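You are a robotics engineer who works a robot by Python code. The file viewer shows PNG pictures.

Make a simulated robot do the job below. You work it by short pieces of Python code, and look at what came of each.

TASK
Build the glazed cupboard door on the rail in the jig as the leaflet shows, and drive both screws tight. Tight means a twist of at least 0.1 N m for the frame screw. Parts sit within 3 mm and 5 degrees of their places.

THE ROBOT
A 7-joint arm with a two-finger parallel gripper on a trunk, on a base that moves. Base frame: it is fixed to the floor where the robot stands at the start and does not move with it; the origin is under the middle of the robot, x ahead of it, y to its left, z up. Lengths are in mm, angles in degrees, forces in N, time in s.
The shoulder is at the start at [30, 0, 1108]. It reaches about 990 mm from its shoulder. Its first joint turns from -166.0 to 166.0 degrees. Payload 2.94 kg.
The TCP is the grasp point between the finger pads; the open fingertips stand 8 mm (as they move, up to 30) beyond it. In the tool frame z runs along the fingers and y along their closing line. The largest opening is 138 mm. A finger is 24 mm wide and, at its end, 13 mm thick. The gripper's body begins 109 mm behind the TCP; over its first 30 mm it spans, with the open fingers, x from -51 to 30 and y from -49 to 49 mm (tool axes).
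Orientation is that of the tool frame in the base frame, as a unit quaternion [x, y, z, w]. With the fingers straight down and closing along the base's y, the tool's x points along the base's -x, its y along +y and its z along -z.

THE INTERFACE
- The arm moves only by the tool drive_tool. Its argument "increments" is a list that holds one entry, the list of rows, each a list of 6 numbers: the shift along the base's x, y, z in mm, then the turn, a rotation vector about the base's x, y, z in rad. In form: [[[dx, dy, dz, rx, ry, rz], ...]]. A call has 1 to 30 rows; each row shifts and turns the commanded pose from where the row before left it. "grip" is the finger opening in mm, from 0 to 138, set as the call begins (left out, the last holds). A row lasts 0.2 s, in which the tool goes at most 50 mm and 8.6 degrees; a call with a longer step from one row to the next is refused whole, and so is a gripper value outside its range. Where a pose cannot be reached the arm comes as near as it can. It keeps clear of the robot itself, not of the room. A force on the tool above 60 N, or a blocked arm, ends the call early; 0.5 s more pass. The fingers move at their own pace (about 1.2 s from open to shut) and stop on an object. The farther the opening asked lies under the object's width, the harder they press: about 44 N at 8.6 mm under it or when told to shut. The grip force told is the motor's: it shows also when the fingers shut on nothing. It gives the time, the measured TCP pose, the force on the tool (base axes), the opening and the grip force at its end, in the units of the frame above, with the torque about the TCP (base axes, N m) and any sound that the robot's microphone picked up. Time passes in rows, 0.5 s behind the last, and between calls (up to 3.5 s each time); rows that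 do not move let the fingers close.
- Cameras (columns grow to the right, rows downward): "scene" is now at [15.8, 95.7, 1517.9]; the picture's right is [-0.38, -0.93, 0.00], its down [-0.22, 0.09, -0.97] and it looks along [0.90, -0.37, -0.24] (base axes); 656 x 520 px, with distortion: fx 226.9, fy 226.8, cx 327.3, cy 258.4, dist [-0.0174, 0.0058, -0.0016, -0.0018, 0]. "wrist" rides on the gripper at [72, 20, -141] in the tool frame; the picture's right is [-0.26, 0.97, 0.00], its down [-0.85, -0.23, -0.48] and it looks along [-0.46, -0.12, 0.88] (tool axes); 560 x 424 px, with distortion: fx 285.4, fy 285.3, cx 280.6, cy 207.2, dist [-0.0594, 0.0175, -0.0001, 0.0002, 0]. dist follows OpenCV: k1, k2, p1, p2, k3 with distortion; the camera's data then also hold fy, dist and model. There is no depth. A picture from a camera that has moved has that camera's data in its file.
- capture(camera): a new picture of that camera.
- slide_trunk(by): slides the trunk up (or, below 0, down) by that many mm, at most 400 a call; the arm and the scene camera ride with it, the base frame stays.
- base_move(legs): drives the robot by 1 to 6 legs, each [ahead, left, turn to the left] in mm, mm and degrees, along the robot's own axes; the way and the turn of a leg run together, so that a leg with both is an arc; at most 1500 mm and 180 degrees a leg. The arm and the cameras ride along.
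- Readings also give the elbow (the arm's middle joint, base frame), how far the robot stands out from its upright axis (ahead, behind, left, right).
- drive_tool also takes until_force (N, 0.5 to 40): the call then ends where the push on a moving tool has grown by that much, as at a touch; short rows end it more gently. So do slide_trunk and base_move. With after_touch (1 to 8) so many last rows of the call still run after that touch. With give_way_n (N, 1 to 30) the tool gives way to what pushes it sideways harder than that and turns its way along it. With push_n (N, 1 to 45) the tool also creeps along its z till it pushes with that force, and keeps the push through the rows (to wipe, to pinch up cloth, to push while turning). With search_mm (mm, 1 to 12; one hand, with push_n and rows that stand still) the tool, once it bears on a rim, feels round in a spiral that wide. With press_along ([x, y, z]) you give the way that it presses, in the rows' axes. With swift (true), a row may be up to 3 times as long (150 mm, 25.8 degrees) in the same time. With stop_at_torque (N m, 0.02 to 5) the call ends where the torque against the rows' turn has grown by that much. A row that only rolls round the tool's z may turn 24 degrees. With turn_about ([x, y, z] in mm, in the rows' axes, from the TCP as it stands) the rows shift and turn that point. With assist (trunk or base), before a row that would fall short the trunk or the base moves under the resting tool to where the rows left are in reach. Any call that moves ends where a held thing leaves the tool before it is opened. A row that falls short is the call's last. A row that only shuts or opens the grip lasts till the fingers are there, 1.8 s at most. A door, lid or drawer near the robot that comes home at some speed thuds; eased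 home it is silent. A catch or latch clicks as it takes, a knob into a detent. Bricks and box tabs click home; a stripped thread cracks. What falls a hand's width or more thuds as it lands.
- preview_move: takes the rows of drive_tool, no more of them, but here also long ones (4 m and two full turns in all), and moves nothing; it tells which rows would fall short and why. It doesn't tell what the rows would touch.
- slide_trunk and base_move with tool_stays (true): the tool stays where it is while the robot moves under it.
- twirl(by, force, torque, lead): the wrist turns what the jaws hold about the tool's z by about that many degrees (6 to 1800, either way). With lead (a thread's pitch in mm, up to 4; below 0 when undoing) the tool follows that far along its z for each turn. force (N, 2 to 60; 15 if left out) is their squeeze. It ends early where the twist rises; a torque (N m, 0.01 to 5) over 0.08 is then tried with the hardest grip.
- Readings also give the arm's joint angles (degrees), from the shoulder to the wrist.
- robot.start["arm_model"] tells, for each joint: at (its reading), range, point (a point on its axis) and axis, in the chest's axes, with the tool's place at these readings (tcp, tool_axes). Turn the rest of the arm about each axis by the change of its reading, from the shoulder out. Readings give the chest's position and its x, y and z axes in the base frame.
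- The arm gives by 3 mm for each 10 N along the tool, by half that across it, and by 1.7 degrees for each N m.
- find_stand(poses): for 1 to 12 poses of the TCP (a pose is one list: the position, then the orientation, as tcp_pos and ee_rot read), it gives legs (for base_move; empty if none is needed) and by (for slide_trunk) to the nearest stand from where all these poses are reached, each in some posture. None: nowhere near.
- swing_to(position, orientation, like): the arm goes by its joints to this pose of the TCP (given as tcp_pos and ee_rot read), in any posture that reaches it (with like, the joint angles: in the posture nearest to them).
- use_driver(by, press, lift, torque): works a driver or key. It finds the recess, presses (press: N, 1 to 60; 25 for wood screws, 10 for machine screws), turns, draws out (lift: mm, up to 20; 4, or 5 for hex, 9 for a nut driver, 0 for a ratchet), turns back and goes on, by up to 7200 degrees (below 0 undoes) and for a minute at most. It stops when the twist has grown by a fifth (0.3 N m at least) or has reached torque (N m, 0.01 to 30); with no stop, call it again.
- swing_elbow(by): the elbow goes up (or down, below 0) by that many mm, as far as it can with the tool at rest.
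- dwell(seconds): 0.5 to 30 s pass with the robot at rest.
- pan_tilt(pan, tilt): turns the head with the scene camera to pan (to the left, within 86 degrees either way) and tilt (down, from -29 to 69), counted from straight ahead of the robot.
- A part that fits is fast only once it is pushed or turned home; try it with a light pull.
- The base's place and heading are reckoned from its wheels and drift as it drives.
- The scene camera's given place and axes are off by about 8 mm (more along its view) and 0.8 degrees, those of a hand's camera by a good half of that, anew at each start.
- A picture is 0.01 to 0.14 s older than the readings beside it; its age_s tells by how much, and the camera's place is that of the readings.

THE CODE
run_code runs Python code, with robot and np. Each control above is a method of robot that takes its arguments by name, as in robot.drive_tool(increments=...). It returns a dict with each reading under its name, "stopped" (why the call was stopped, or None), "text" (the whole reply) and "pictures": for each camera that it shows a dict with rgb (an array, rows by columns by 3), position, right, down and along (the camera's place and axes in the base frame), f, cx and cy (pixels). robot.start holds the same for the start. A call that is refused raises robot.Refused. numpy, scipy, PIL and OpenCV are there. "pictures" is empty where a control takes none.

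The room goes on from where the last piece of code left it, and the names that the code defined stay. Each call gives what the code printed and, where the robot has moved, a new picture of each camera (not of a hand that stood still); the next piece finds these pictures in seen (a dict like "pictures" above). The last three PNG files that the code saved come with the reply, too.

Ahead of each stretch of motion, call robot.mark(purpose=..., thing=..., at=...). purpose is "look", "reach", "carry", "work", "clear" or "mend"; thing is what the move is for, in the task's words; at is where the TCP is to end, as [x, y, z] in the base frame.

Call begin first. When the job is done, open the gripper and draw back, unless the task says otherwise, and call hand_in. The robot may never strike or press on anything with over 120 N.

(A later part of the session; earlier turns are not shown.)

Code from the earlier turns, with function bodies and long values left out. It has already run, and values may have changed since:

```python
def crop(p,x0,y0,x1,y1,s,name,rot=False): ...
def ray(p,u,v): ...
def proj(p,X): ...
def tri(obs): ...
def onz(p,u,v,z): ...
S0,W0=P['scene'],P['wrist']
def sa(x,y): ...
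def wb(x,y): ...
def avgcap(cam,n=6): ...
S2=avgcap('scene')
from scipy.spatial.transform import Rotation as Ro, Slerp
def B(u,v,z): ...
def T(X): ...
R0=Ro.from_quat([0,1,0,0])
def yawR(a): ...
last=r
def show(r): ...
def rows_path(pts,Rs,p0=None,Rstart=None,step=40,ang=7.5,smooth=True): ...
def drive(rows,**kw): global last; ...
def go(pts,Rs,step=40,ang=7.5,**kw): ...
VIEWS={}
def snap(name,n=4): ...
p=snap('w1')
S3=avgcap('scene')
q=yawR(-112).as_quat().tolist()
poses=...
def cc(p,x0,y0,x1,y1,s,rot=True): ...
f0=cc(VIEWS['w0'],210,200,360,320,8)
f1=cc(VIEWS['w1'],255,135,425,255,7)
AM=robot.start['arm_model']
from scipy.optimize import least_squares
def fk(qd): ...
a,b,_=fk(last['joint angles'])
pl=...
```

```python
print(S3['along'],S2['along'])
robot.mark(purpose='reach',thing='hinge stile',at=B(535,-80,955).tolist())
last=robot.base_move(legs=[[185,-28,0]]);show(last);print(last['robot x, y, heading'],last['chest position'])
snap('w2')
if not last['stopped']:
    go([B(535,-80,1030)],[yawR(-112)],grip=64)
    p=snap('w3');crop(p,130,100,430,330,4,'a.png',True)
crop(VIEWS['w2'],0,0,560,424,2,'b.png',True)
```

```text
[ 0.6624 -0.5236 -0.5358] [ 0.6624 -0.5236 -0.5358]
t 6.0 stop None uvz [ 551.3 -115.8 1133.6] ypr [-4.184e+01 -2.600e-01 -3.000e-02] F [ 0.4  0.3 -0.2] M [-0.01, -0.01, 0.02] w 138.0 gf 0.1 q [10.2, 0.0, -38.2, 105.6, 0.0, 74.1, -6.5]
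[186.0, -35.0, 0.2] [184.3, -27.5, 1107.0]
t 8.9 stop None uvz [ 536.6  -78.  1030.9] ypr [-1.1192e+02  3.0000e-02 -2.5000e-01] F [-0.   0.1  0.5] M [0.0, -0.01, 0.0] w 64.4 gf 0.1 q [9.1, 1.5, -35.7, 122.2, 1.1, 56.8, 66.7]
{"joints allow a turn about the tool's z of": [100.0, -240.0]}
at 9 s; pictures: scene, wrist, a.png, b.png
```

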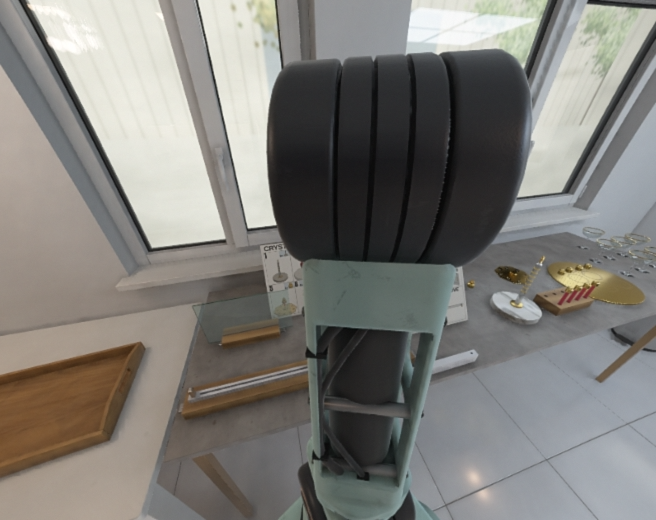

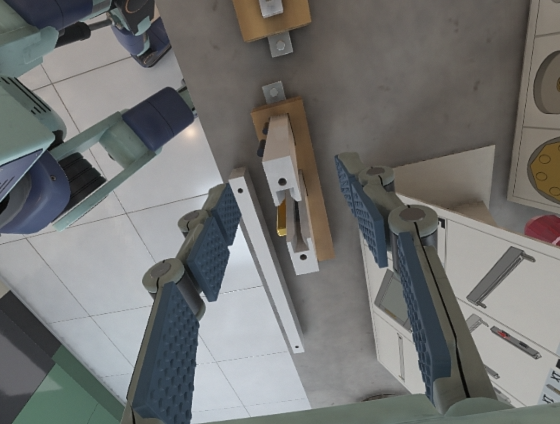

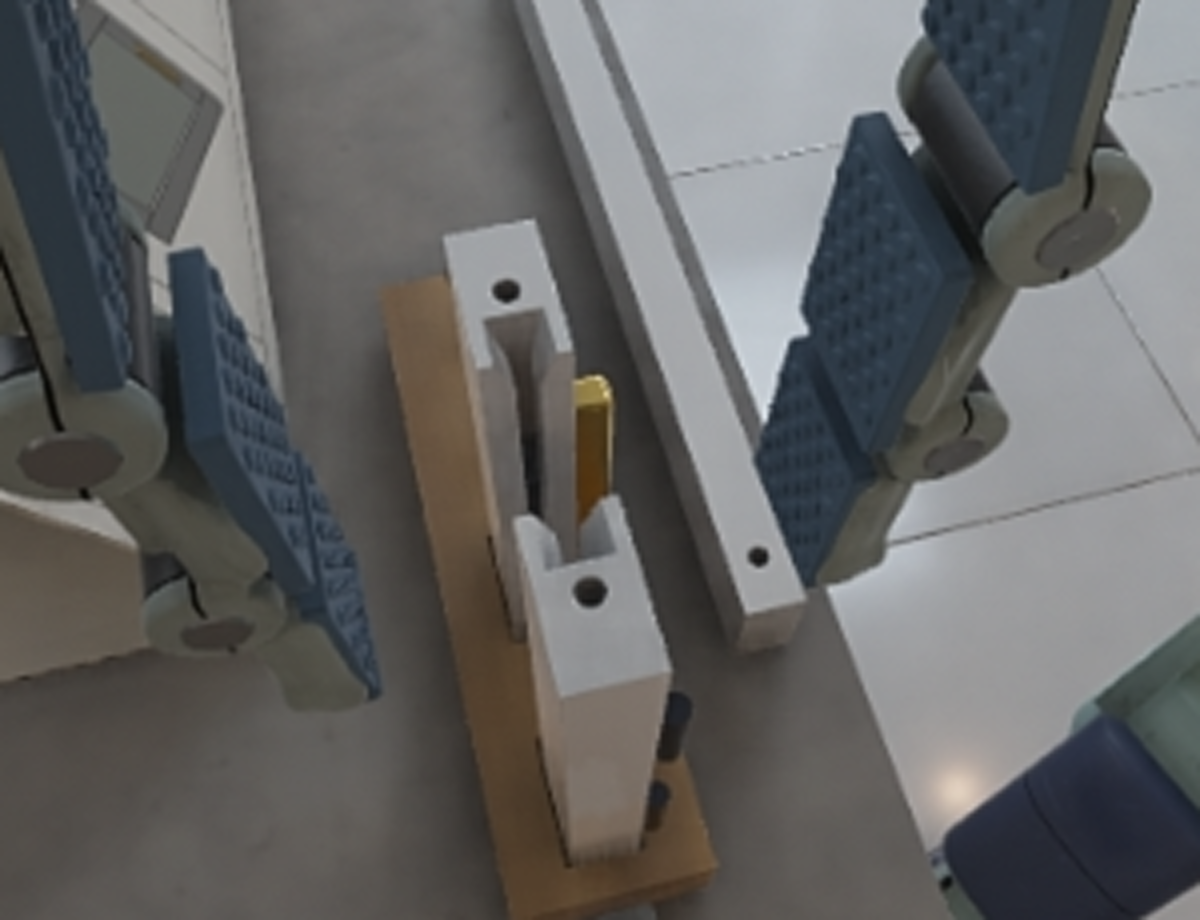

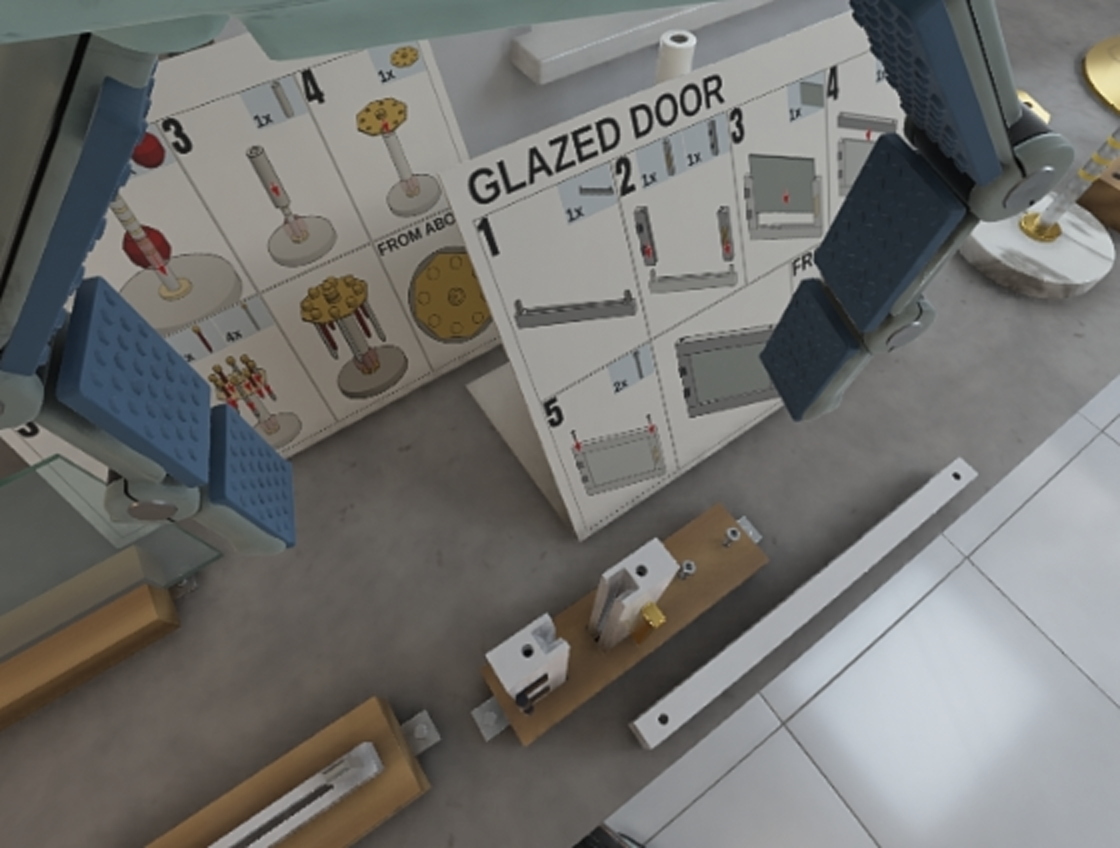

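```python
def blob(p,u,v,rad=5):
    g=p['rgb'].astype(float).mean(2)
    for it in range(3):
        x0,y0=int(round(u)),int(round(v))
        ys,xs=np.mgrid[y0-rad:y0+rad+1,x0-rad:x0+rad+1];a=g[ys,xs];m=(xs-u)**2+(ys-v)**2<=rad**2
        hi=np.percentile(a[m],70);lo=a[m].min();w=np.clip((hi-0.25*(hi-lo)-a)/(0.5*(hi-lo)),0,1)*m
        u,v=(w*xs).sum()/w.sum(),(w*ys).sum()/w.sum()
    return u,v
f2=cc(VIEWS['w2'],0,0,560,424,2);f3=cc(VIEWS['w3'],130,100,430,330,4)
OBS=[]
def add(n,vn,t,rad=None):
    u,v=t[-2],t[-1]
    if rad: u,v=blob(VIEWS[vn],u,v,rad)
    OBS.append((n,vn,u,v));print(n,vn,np.round([t[-2],t[-1],u,v],2))
add('st1','w0',f0(165,149),3);add('st2','w0',f0(510,181),3);add('rl','w0',f0(437,834),3);add('rr','w0',wb(1069,572),3);add('sc1','w0',f0(797,585));add('sc2','w0',f0(980,607))
add('st1','w1',f1(93,319),4);add('st2','w1',f1(463,126),4);add('rl','w1',f1(705,726),4);add('sc1','w1',f1(829,291));add('sc2','w1',f1(984,204))
add('st1','w2',f2(527,651),5);add('st2','w2',f2(641,570),4);add('rl','w2',f2(663,719),4);add('rr','w2',f2(956,476),3);add('sc1','w2',f2(689,568),2);add('sc2','w2',f2(733,534),2)
add('st1','w3',f3(590,592),6);add('st2','w3',f3(506,290),5);add('rl','w3',f3(758,556),4);add('rr','w3',(297,346),3)
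crop(VIEWS['w3'],320,140,400,280,7,'a.png')
crop(VIEWS['w3'],175,170,255,310,7,'b.png')
crop(VIEWS['w2'],170,110,260,180,12,'c.png',True)
for k,p in VIEWS.items():
    R=Ro.from_quat(p['q']);print(k,R.inv().apply(p['position']-p['tcp']).round(2),R.inv().apply(p['right']).round(4),R.inv().apply(p['along']).round(4))
```

```text
st1 w0 [338.81 300.81 338.88 300.79]
st2 w0 [295.69 296.81 295.84 296.78]
rl w0 [304.81 215.19 304.92 215.03]
rr w0 [131.7  194.5  131.84 194.77]
sc1 w0 [259.81 246.31 259.81 246.31]
sc2 w0 [236.94 243.56 236.94 243.56]
st1 w1 [411.14 208.86 411.12 208.76]
st2 w1 [358.29 236.43 358.26 236.37]
rl w1 [323.71 150.71 323.72 150.55]
sc1 w1 [306.   212.86 306.   212.86]
sc2 w1 [283.86 225.29 283.86 225.29]
st1 w2 [295.75  97.75 295.61  97.73]
st2 w2 [238.75 138.25 238.78 137.97]
rl w2 [227.75  63.75 227.79  63.81]
rr w2 [ 81.25 185.25  81.18 185.39]
sc1 w2 [214.75 139.25 215.24 140.1 ]
sc2 w2 [192.75 156.25 192.47 157.17]
st1 w3 [281.88 181.38 281.88 181.42]
st2 w3 [302.88 256.88 302.82 256.66]
rl w3 [239.88 190.38 239.84 190.21]
rr w3 [297.   346.   296.46 346.5 ]
w0 [  71.88   20.9  -141.06] [-2.612e-01  9.653e-01 -1.000e-04] [-0.461  -0.1247  0.8786]
w1 [  71.31   19.56 -140.87] [-0.2605  0.9655 -0.0036] [-0.4592 -0.1206  0.8802]
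w2 [  72.49   21.05 -143.03] [-2.605e-01  9.655e-01  6.000e-04] [-0.4596 -0.1246  0.8793]
w3 [  71.43   19.7  -142.05] [-0.2624  0.9649 -0.0011] [-0.4577 -0.1234  0.8805]
at 9 s; pictures: a.png, b.png, c.png
```

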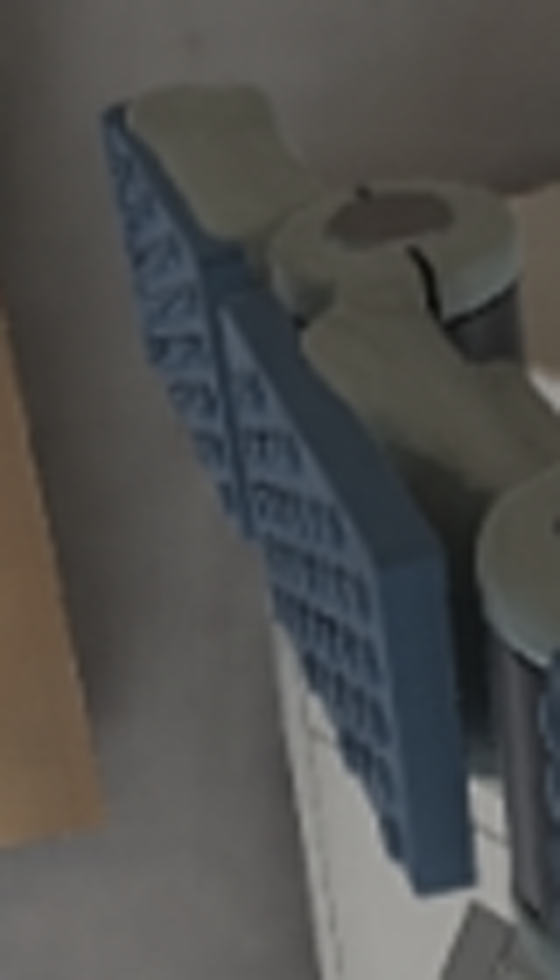

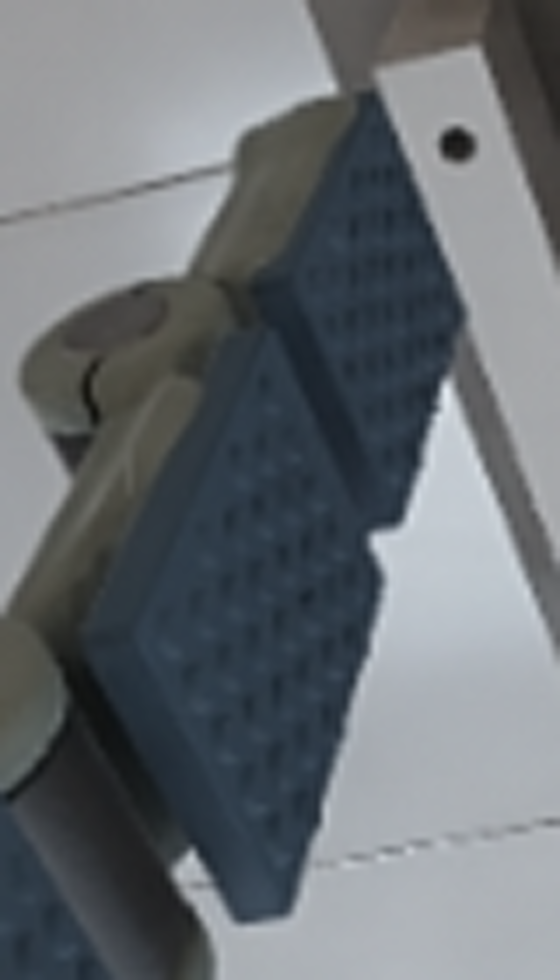

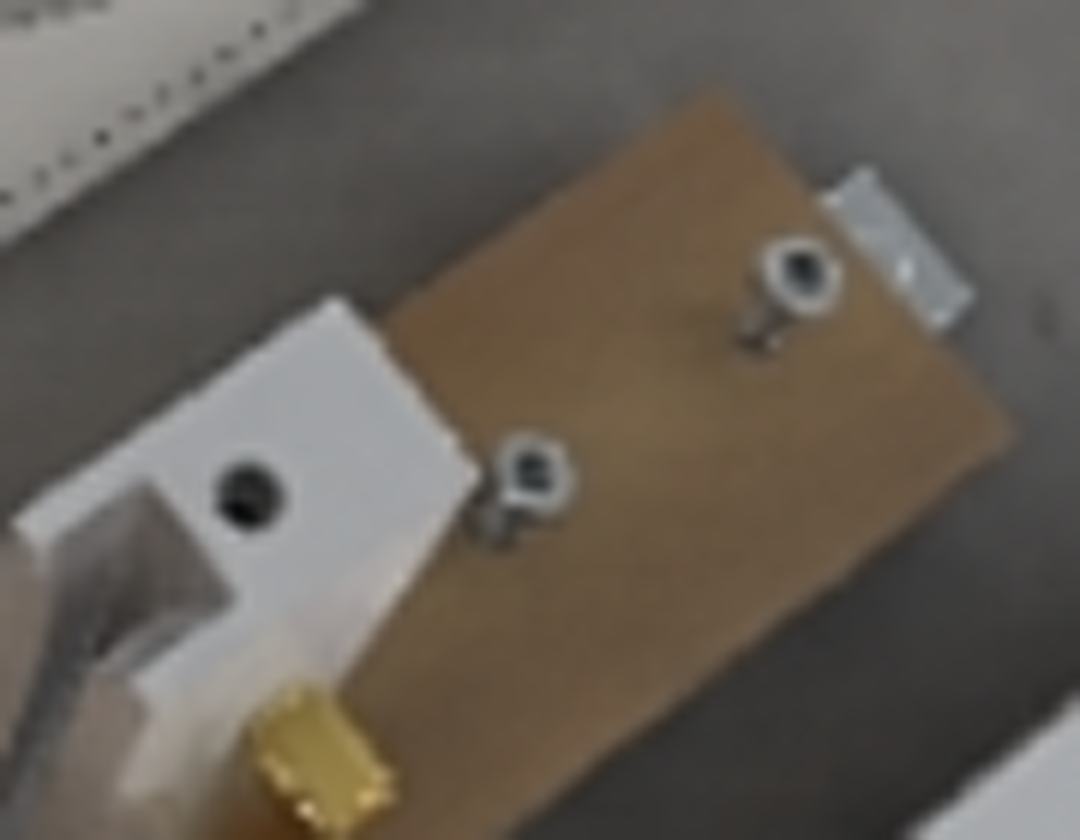

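```python
def camR(p): 
    return Ro.from_matrix(np.stack([p['right'],p['down'],p['along']],1))
Rm=Ro.from_matrix(np.array(AM['tool_axes']).T).inv()*camR(VIEWS['w0']);tm=np.array([71.8,20.2,-141.4])
def toolpose(p):
    R=camR(p)*Rm.inv();return p['position']-R.apply(tm),R
for k,p in VIEWS.items():
    t,R=toolpose(p);print(k,T(t),T(p['tcp']),(R*R0.inv()).as_euler('ZYX',degrees=True).round(2),(Ro.from_quat(p['q'])*R0.inv()).as_euler('ZYX',degrees=True).round(2))
def withcal(p,c,d=None):
    t,R=toolpose(p)
    if d is not None: t=t+d[:3];R=Ro.from_rotvec(np.radians(d[3:]))*R
    M=(R*Ro.from_rotvec(np.radians(c[3:6]))*Rm).as_matrix()
    o=dict(p);o['position']=t+R.apply(tm+c[:3]);o['right'],o['down'],o['along']=M.T;return o
def toolcam(c):
    p=dict(VIEWS['w0']);M=(Ro.from_rotvec(np.radians(c[3:6]))*Rm).as_matrix();p['position']=tm+c[:3];p['right'],p['down'],p['along']=M.T;return p
fa=cc(None,320,140,400,280,7,False);fb=cc(None,175,170,255,310,7,False)
# mirror-image pad corners (right finger, left finger, opening)
FING=[(fa(100,113)[1:],fb(378,92)[1:],64.3),(fa(148,362)[1:],fb(467,315)[1:],64.3),(fa(380,572)[1:],fb(133,640)[1:],64.3),(fa(418,895)[1:],fb(292,913)[1:],64.3)]
def bundle(verbose=True,usef=True):
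    names=sorted({o[0] for o in OBS});vs=sorted({o[1] for o in OBS})
    X0=[tri([(VIEWS[o[1]],o[2],o[3]) for o in OBS if o[0]==n])[0] for n in names]
    F0=[]
    for a,b,w in FING:
        o,d=ray(toolcam(np.zeros(6)),*b);F0.append((o+d*(-w/2-o[1])/d[1])*[1,-1,1])
    def un(x):
        i=9+6*len(vs);j=i+3*len(names)
        return x[:6],x[6:9],dict(zip(vs,x[9:i].reshape(-1,6))),dict(zip(names,x[i:j].reshape(-1,3))),x[j:].reshape(-1,3)
    def res(x):
        c,b,D,X,F=un(x);r=[];cams={v:withcal(VIEWS[v],c,D[v]) for v in vs}
        for n,v,uu,vv in OBS:
            Y=X[n]
            if v in('w0','w1'): Y=Ro.from_euler('z',b[2],degrees=True).apply(Y)+[b[0],b[1],0]
            r+=list((proj(cams[v],Y)[0]-[uu,vv])/(0.25 if n[:2] in('st','rl','rr') else 0.5))
        tc=toolcam(c)
        for (a,bb,w),f in zip(FING,F):
            k=1 if usef else 1e-3
            r+=list(k*(proj(tc,f)[0]-a)/0.5)+list(k*(proj(tc,f*[1,-1,1])[0]-bb)/0.5)+[k*(f[1]-w/2)/0.7]
        r+=list(c[:3]/4)+list(c[3:]/0.45)+list(b/[6,6,0.4])
        for v in vs: r+=list(D[v][:3]/0.3)+list(D[v][3:]/0.05)
        return np.array(r)
    s=least_squares(res,np.r_[np.zeros(9+6*len(vs)),np.ravel(X0),np.ravel(F0)])
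    c,b,D,X,F=un(s.x);sd=np.sqrt(np.diag(np.linalg.inv(s.jac.T@s.jac)))
    if verbose:
        print('cost',round(2*s.cost,1),len(s.fun)-len(s.x),'cal',c.round(2),'sd',sd[:6].round(2),'base',b.round(2))
        for n in names: print(n,T(X[n]))
        print(F.round(1))
    return c,X,D
bundle(usef=False)
CAL,PTS,DD=bundle()
```

```text
w0 [ 265.3 -209.4 1169.2] [ 265.3 -210.1 1169.4] [ 0.   -0.01 -0.01] [0.   0.11 0.  ]
w1 [ 369.7 -158.8 1134.6] [ 369.2 -158.6 1135.2] [-42.05  -0.12  -0.08] [-42.09  -0.12  -0.32]
w2 [ 551.1 -114.8 1135.3] [ 551.3 -115.8 1133.6] [-41.79  -0.29  -0.05] [-4.184e+01 -2.600e-01 -3.000e-02]
w3 [ 536.3  -78.1 1031.4] [ 536.6  -78.  1030.9] [-1.1199e+02  1.1000e-01 -1.4000e-01] [-1.1192e+02  3.0000e-02 -2.5000e-01]
cost 5.6 32 cal [-2.09 -3.84  0.07  0.14 -0.3   0.27] sd [0.84 1.02 4.   0.13 0.12 0.25] base [-1.44  0.47 -0.15]
rl [ 460.8 -143.1  846.3]
rr [ 455.6 -465.4  846.5]
sc1 [ 529.6 -221.4  864.1]
sc2 [ 528.9 -266.3  863.9]
st1 [531.5 -87.  986.2]
st2 [ 530.4 -156.6  986.1]
[[ 12.2  31.5  13.1]
 [-10.8  31.5  13.3]
 [ 12.1  33.4 -58.2]
 [-10.   33.4 -57.3]]
cost 14.8 32 cal [-1.93 -4.47  0.1   0.07 -0.27  0.06] sd [0.82 0.37 4.   0.09 0.1  0.14] base [-0.95  1.49 -0.19]
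rl [ 460.7 -143.4  845.3]
rr [ 456.6 -466.   845.5]
sc1 [ 529.9 -221.5  863.2]
sc2 [ 529.3 -266.4  863. ]
st1 [531.2 -87.  985.6]
st2 [ 530.4 -156.8  985.5]
[[ 13.   31.2  11.5]
 [-10.   31.3  12.4]
 [ 13.2  32.9 -59.4]
 [ -8.9  33.  -58.2]]
at 9 s; pictures: none, as the robot has not moved
```

```python
crop(VIEWS['w0'],400,135,545,295,6,'a.png')
crop(VIEWS['w0'],60,200,195,370,6,'b.png')
crop(VIEWS['w3'],245,95,335,285,6,'c.png')
```

```text
at 9 s; pictures: a.png, b.png, c.png
```

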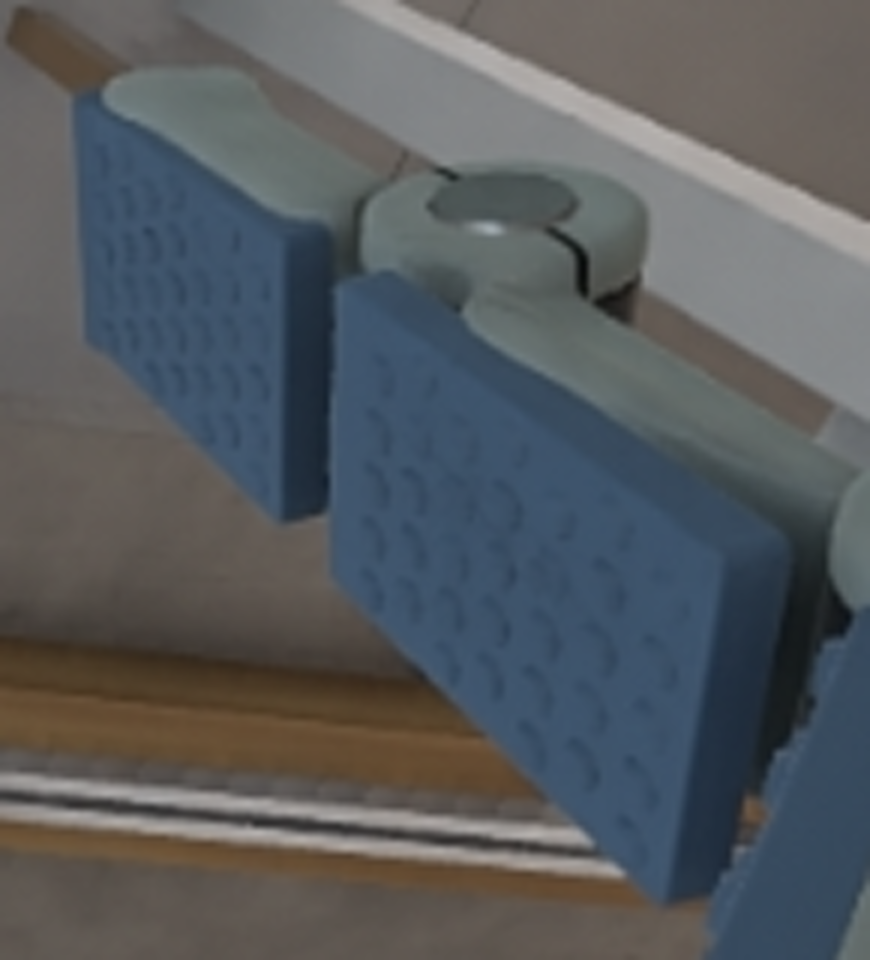

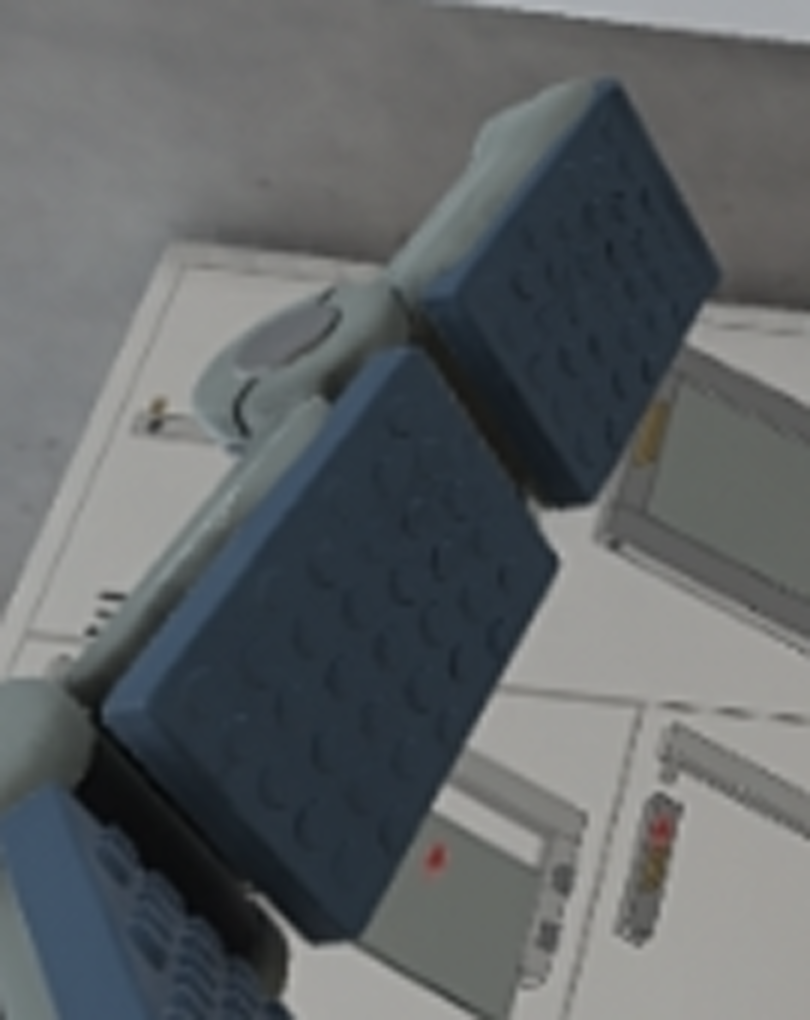

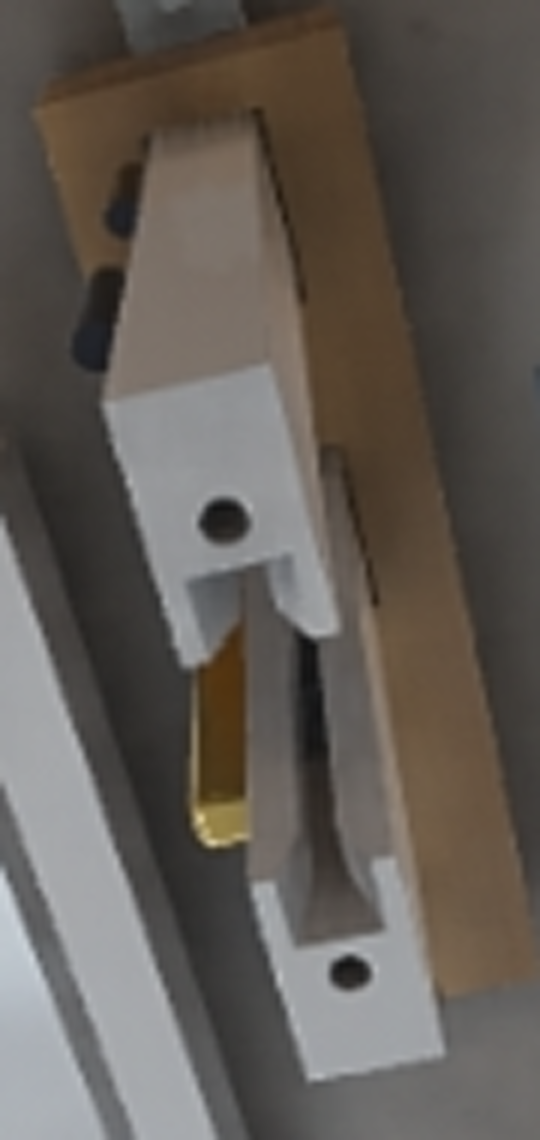

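```python
ga=cc(None,400,135,545,295,6,False);gb=cc(None,60,200,195,370,6,False)
FING+= [(ga(73,96)[1:],gb(620,80)[1:],138),(ga(84,342)[1:],gb(724,275)[1:],138),(ga(288,228)[1:],gb(447,303)[1:],138),(ga(281,524)[1:],gb(590,503)[1:],138)]
def bundle(verbose=True):
    names=sorted({o[0] for o in OBS});vs=sorted({o[1] for o in OBS})
    X0=[tri([(VIEWS[o[1]],o[2],o[3]) for o in OBS if o[0]==n])[0] for n in names]
    F0=[]
    for a,b,w in FING:
        o,d=ray(toolcam(np.zeros(6)),*b);F0.append((o+d*(-w/2-o[1])/d[1])*[1,-1,1])
    def un(x):
        i=9+6*len(vs);j=i+3*len(names)
        return x[:6],x[6:9],dict(zip(vs,x[9:i].reshape(-1,6))),dict(zip(names,x[i:j].reshape(-1,3))),x[j:].reshape(-1,3)
    def res(x):
        c,b,D,X,F=un(x);r=[];cams={v:withcal(VIEWS[v],c,D[v]) for v in vs}
        for n,v,uu,vv in OBS:
            Y=X[n]
            if v in('w0','w1'): Y=Ro.from_euler('z',b[2],degrees=True).apply(Y)+[b[0],b[1],0]
            r+=list((proj(cams[v],Y)[0]-[uu,vv])/(0.25 if n[:2] in('st','rl','rr') else 0.5))
        tc=toolcam(c)
        for (a,bb,w),f in zip(FING,F):
            r+=list((proj(tc,f)[0]-a)/0.5)+list((proj(tc,f*[1,-1,1])[0]-bb)/0.5)+[(f[1]-w/2)/(0.7 if f[2]>-40 else 3)]
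        for i in range(0,len(F),2): r+=[(F[i,0]+F[i+1,0])/1.0,(F[i,2]-F[i+1,2])/0.5]
        r+=[(F[4,2]-8)/1.5]
        r+=list(c[:3]/4)+list(c[3:]/0.45)+list(b/[6,6,0.4])
        for v in vs: r+=list(D[v][:3]/0.3)+list(D[v][3:]/0.05)
        return np.array(r)
    s=least_squares(res,np.r_[np.zeros(9+6*len(vs)),np.ravel(X0),np.ravel(F0)])
    c,b,D,X,F=un(s.x);sd=np.sqrt(np.diag(np.linalg.inv(s.jac.T@s.jac)))
    if verbose:
        print('cost',round(2*s.cost,1),len(s.fun)-len(s.x),'cal',c.round(2),'sd',sd[:6].round(2),'base',b.round(2))
        for n in names: print(n,T(X[n]))
        print(F.round(1))
    return c,X,D
CAL,PTS,DD=bundle()
def C(n): return withcal(VIEWS[n],CAL,DD.get(n))
f=cc(C('w3'),245,95,335,285,6,False);zt=PTS['st1'][2]
for xy in [(105,403),(268,364),(339,634),(181,670),(251,884),(397,856),(445,1055),(308,1082)]: print(T(onz(*f(*xy),zt)))
f2=cc(C('w2'),0,0,560,424,2)
for a,b in [((36,110),(527,745)),((535,982),(722,503))]:
    X,e=tri([f(*a),f2(*b)]);print('holder',T(X),e)
print('foot',T(onz(*f(152,132),X[2])),T(onz(*f(254,110),X[2])))
crop(VIEWS['w2'],330,0,490,90,8,'a.png',True)
crop(VIEWS['w1'],410,70,560,170,8,'b.png',True)
crop(VIEWS['w0'],350,225,480,300,9,'c.png',True)
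```

```text
cost 43.8 49 cal [-1.65 -3.47 10.03  0.15 -0.33  0.27] sd [0.46 0.29 1.57 0.08 0.1  0.08] base [-1.17  0.69 -0.17]
rl [ 460.8 -143.   835.8]
rr [ 455.5 -465.6  836.2]
sc1 [ 529.7 -221.4  853.7]
sc2 [ 529.  -266.3  853.5]
st1 [531.6 -86.7 975.8]
st2 [ 530.5 -156.5  975.8]
[[ 11.6  32.   25.5]
 [-11.6  32.   25.5]
 [ 10.9  34.4 -45.9]
 [-11.2  34.1 -45.7]
 [ 11.2  68.7   6.6]
 [-12.2  68.5   6.5]
 [ 12.   69.7 -27.1]
 [-11.1  69.2 -27. ]]
[522.3 -68.8 975.8]
[541.6 -69.4 975.8]
[ 541.2 -105.   975.8]
[ 521.2 -104.7  975.8]
[ 521.2 -138.4  975.8]
[ 541.  -139.2  975.8]
[ 540.2 -174.5  975.8]
[ 520.3 -174.3  975.8]
holder [501.7 -58.  822.6] [0.1, 0.1]
holder [ 556.  -288.4  828.2] [0.3, 0.3]
foot [522.7 -67.1 828.2] [542.5 -68.4 828.2]
at 9 s; pictures: a.png, b.png, c.png
```

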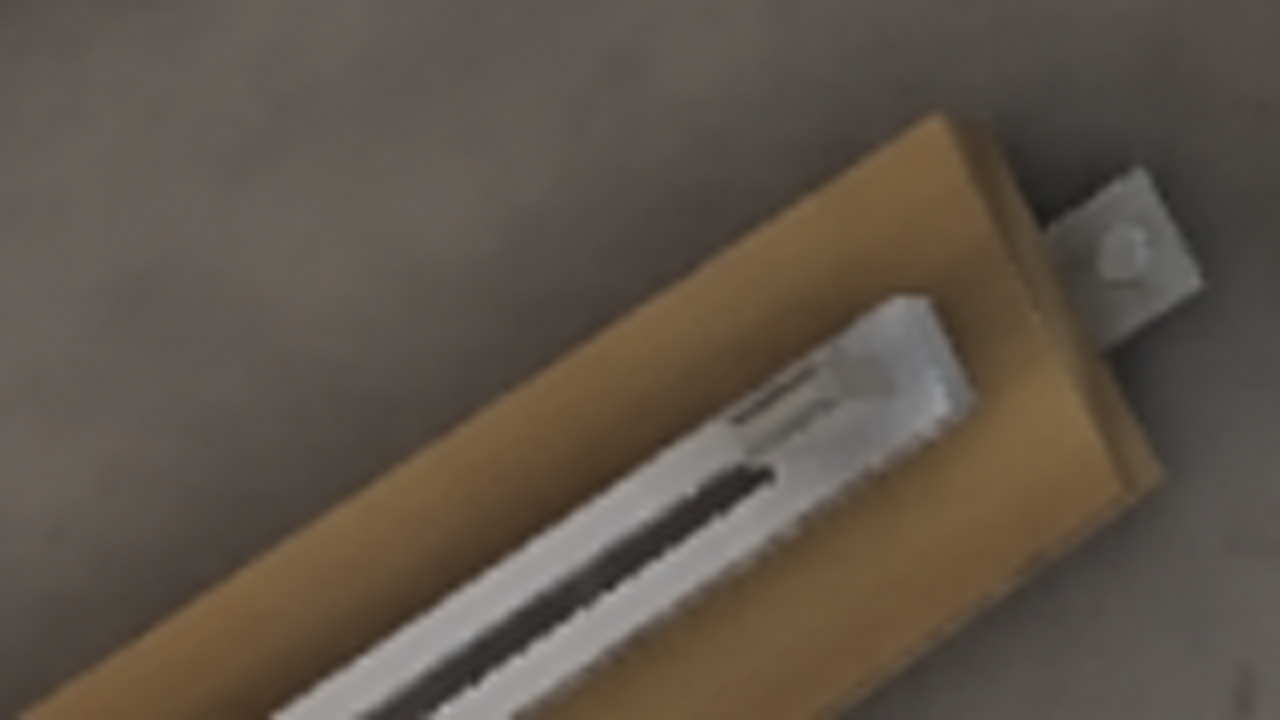

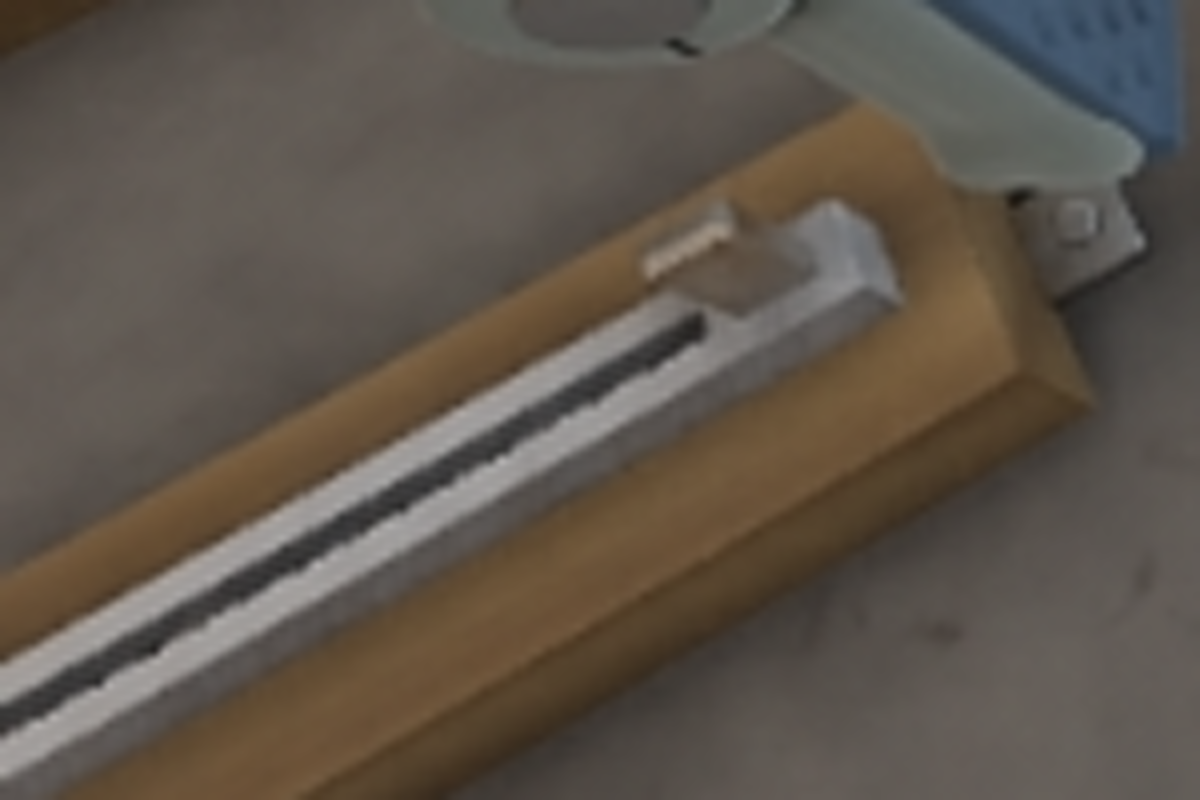

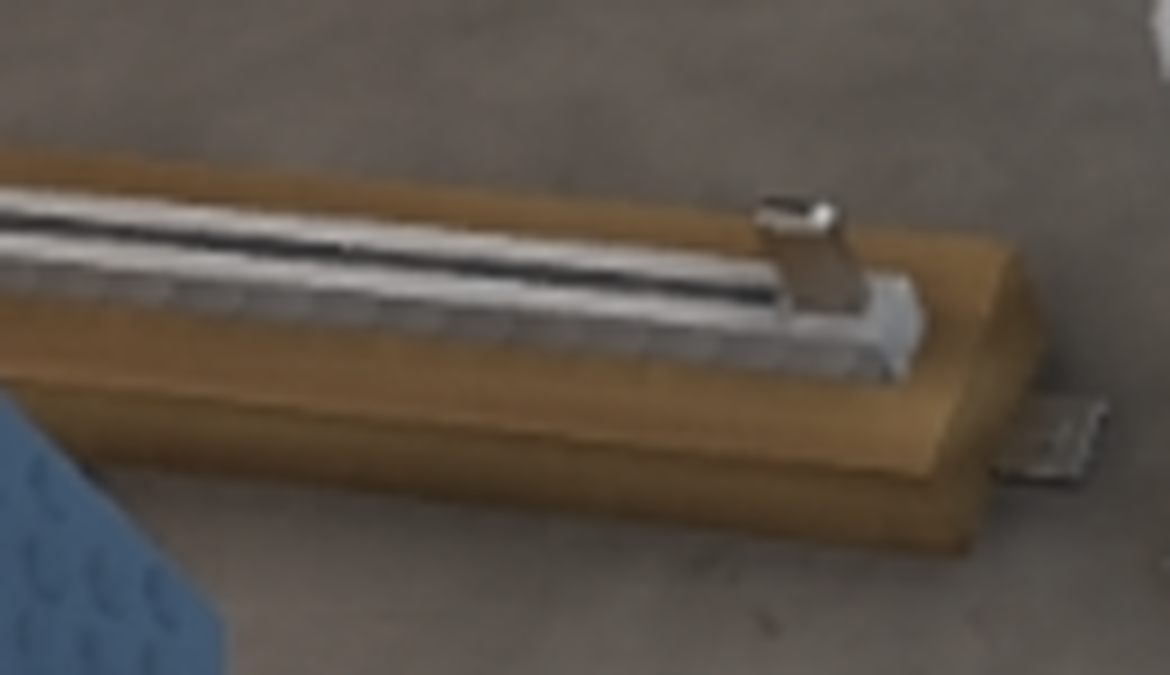

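```python
BO=np.array([-1.17,0.69,-0.17])
def C(n):
    p=withcal(VIEWS[n],CAL,DD.get(n))
    if n in('w0','w1'):
        Ri=Ro.from_euler('z',-BO[2],degrees=True);p['position']=Ri.apply(p['position']-[BO[0],BO[1],0])
        for k in('right','down','along'): p[k]=Ri.apply(p[k])
    return p
a=cc(C('w2'),330,0,490,90,8);b=cc(C('w1'),410,70,560,170,8);c=cc(C('w0'),350,225,480,300,9)
def TT(*o):
    X,e=tri(o);return T(X),e
print('jig front corner',TT(a(1122,488),b(1018,372),c(930,476)))
print('jig foot',TT(a(1165,472),b(1093,400),c(970,552)))
print('jig back corner',TT(a(940,110),c(1010,243)))
print('bolt',TT(a(1122,253),b(1076,217)))
print('groove end',TT(a(770,468),b(703,322)))
print('tenon top',TT(a(778,405),b(685,238),c(795,212)))
print('rail top back corner',TT(a(897,294),b(833,198),c(908,277)))
print('rail top front corner',TT(a(944,412),b(866,283),c(885,345)))
for z in (845,850):
    print(z,T(onz(*a(770,468),z)),T(onz(*a(395,719),z)),T(onz(*b(703,322),z)),T(onz(*b(0,718),z)),T(onz(*c(775,294),z)),T(onz(*c(0,220),z)))
g0=cc(C('w0'),400,135,545,295,6,False);print(T(onz(*g0(590,852),848)))
S4=avgcap('scene');crop(S4,170,280,320,430,7,'a.png')
```

```text
jig front corner (array([519.6,  14.5, 831.8]), [0.3, 0.6, 0.3])
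jig foot (array([519.4,  13.1, 802.5]), [0.3, 0.4, 0.2])
jig back corner (array([587.6,  12.6, 834.1]), [0.9, 0.9])
bolt (array([5.535e+02, 4.000e-01, 8.096e+02]), [0.3, 0.3])
groove end (array([552.1,  54.7, 851.9]), [0.1, 0.1])
tenon top (array([555.4,  42.6, 875.9]), [0.1, 0.5, 0.4])
rail top back corner (array([564.,  28., 847.]), [0.1, 0.1, 0.1])
rail top front corner (array([544.8,  28.9, 845.7]), [1.1, 0.4, 0.8])
845 [553.1  57.  845. ] [554.9 120.1 845. ] [556.1  57.5 845. ] [558.8 183.8 845. ] [557.2  58.5 845. ] [559.6 255.1 845. ]
850 [552.4  55.4 850. ] [554.2 117.9 850. ] [553.2  55.4 850. ] [555.9 180.3 850. ] [553.2  55.5 850. ] [555.6 249.9 850. ]
[557.4 295.8 848. ]
at 9 s; pictures: a.png
```

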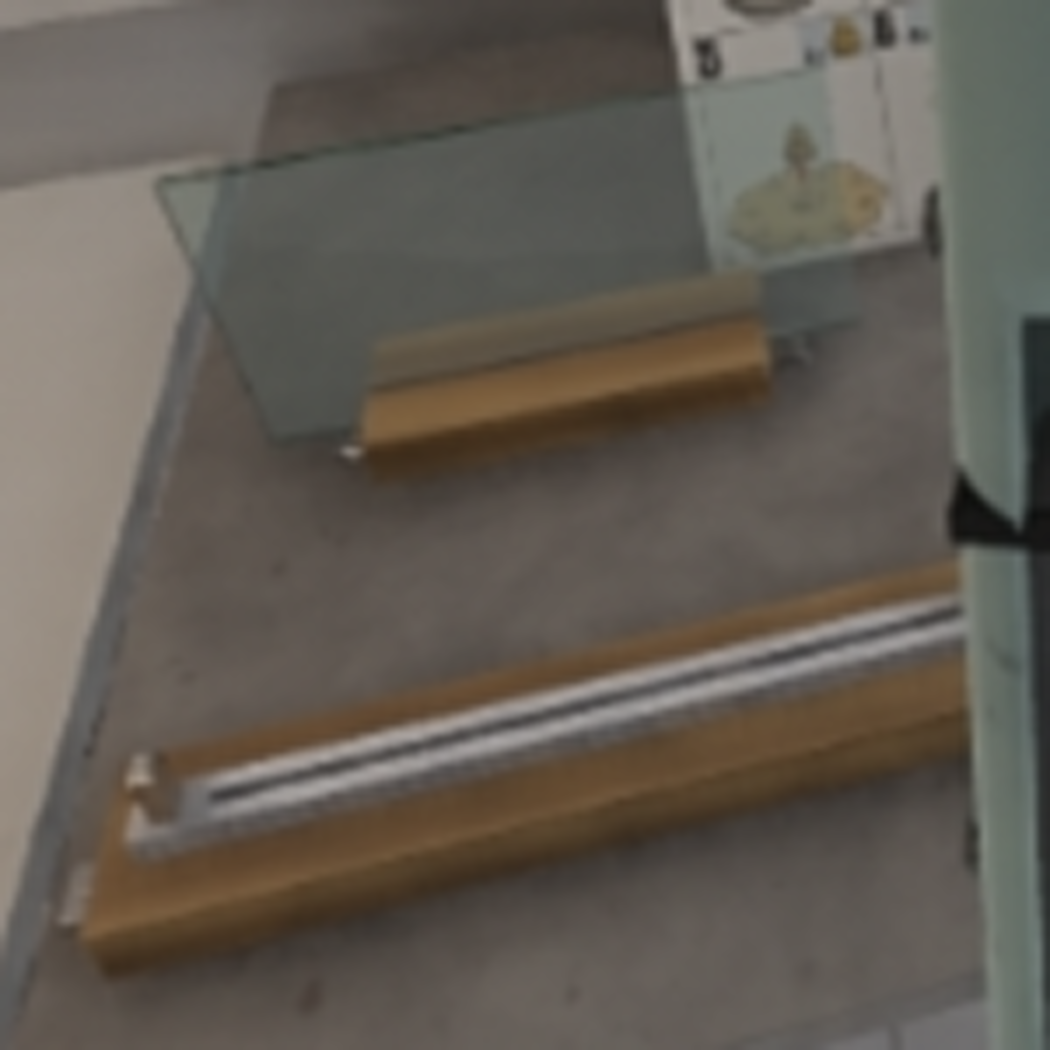

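```python
TH=np.radians(-22.95)
U=np.array([np.cos(TH),np.sin(TH),0]);V=np.array([-np.sin(TH),np.cos(TH),0])
RG=yawR(-112.95)
def now():
    return toolpose(robot.capture(camera='wrist')['pictures']['wrist'])
def where():
    t,R=now();print('  cam-derived',T(t),(R*R0.inv()).as_euler('ZYX',degrees=True).round(2));return t,R
def go(pts,Rs=None,step=40,ang=7.5,still=0,smooth=True,**kw):
    t,R=now()
    if Rs is None: Rs=[RG]*len(pts)
    r=drive(rows_path(pts,Rs,t,R,step=step,ang=ang,smooth=smooth)+[[0.]*6]*still,**kw);where();return r
for n in PTS: print(n,T(PTS[n]))
g=PTS['st1']+[0,0,2]
robot.mark(purpose='reach',thing='hinge stile',at=g.tolist())
go([g+[0,0,30],g],step=20,grip=40)
p=snap('w4');crop(p,180,100,400,320,4,'a.png')
print(proj(C('w4'),[PTS['st1'],PTS['st2'],PTS['rl'],PTS['rr']]))
```

```text
rl [ 463.1 -135.4  835.8]
rr [ 463.2 -458.   836.2]
sc1 [ 533.3 -212.6  853.7]
sc2 [ 533.4 -257.5  853.5]
st1 [532.9 -77.9 975.8]
st2 [ 533.  -147.7  975.8]
t 10.2 stop None uvz [531.6 -78.5 978.1] ypr [-1.1259e+02 -6.0000e-02  1.0000e-01] F [0.9 0.2 0.1] M [0.02, 0.01, -0.02] w 40.5 gf 0.1 q [11.5, 7.2, -36.4, 127.1, 5.8, 47.3, 61.2]
{"joints allow a turn about the tool's z of": [170.0, -240.0]}
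  cam-derived [530.6 -77.3 976.8] [-1.1278e+02  7.0000e-02 -3.0000e-02]
[[290.22868998 206.13818438]
 [317.01914949 297.71791771]
 [237.3977727  204.30904665]
 [303.89757515 372.28638021]]
at 10 s; pictures: scene, wrist, a.png
```

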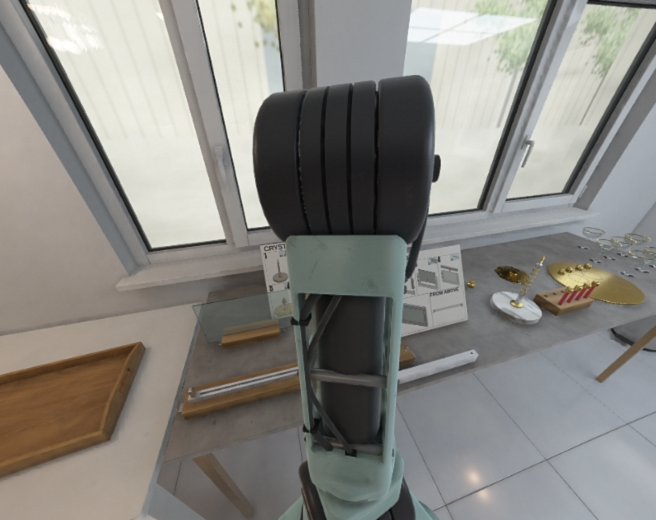

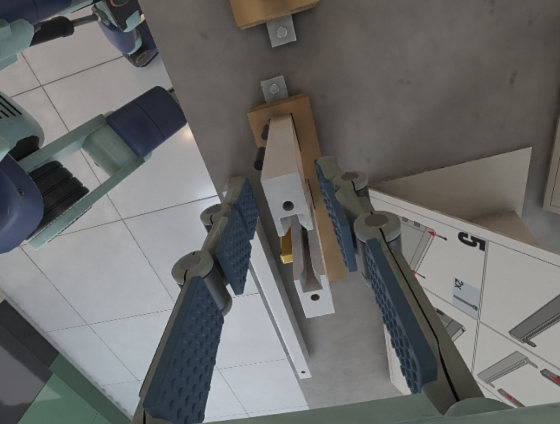

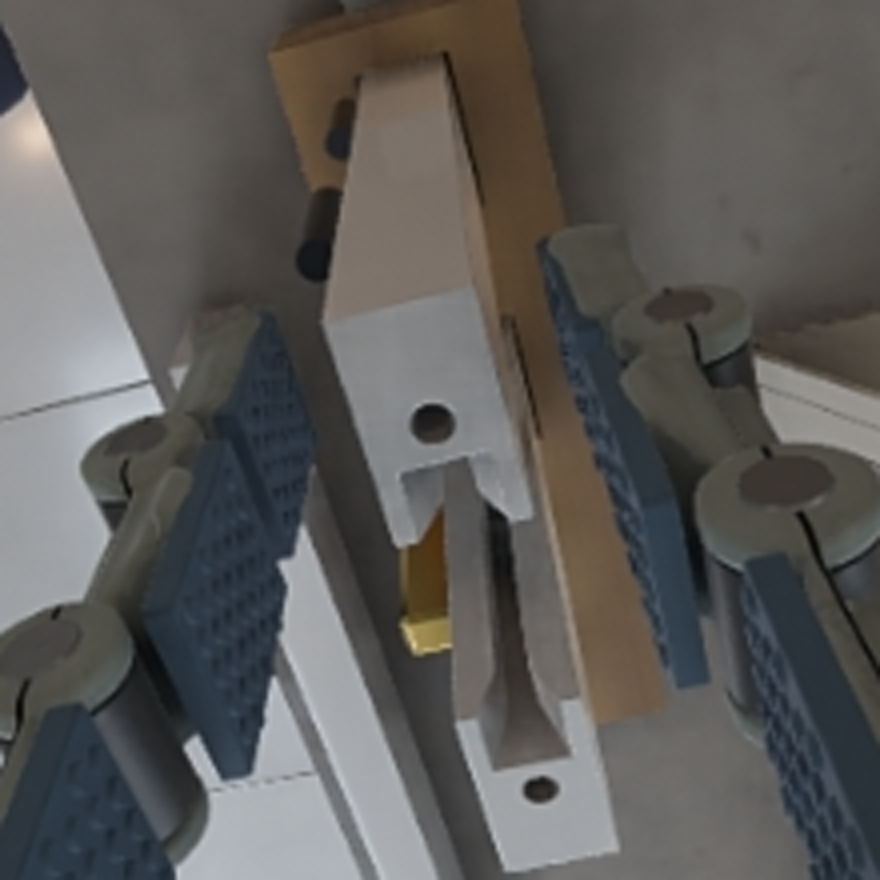

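```python
c1=robot.capture(camera='wrist');print(c1.keys());print(c1['text'][:600])
def fkT(r):
    a,b,_=fk(r['joint angles']);A=np.array(r['chest axes']).T;return T(A@a+r['chest position'])
print('fk',fkT(last))
drive([[0.]*6]*2,grip=0);where();print('fk',fkT(last))
p=snap('w5');crop(p,200,90,380,290,5,'a.png')
```

```text
dict_keys(['stopped', 'text', 'taken', 'pictures'])
taken
fk [532.3 -77.3 977. ]
t 11.1 stop None uvz [531.6 -78.5 978. ] ypr [-1.1259e+02 -6.0000e-02  1.0000e-01] F [ 0.5  0.4 -0.5] M [-0.03, -0.02, -0.02] w 19.9 gf 43.8 q [11.5, 7.2, -36.4, 127.1, 5.8, 47.3, 61.2]
{'mean force': [0.2, 0.17, -0.04], "joints allow a turn about the tool's z of": [170.0, -240.0]}
  cam-derived [530.7 -77.3 976.8] [-1.1278e+02  7.0000e-02 -1.0000e-02]
fk [532.3 -77.3 977. ]
at 11 s; pictures: scene, wrist, a.png
```

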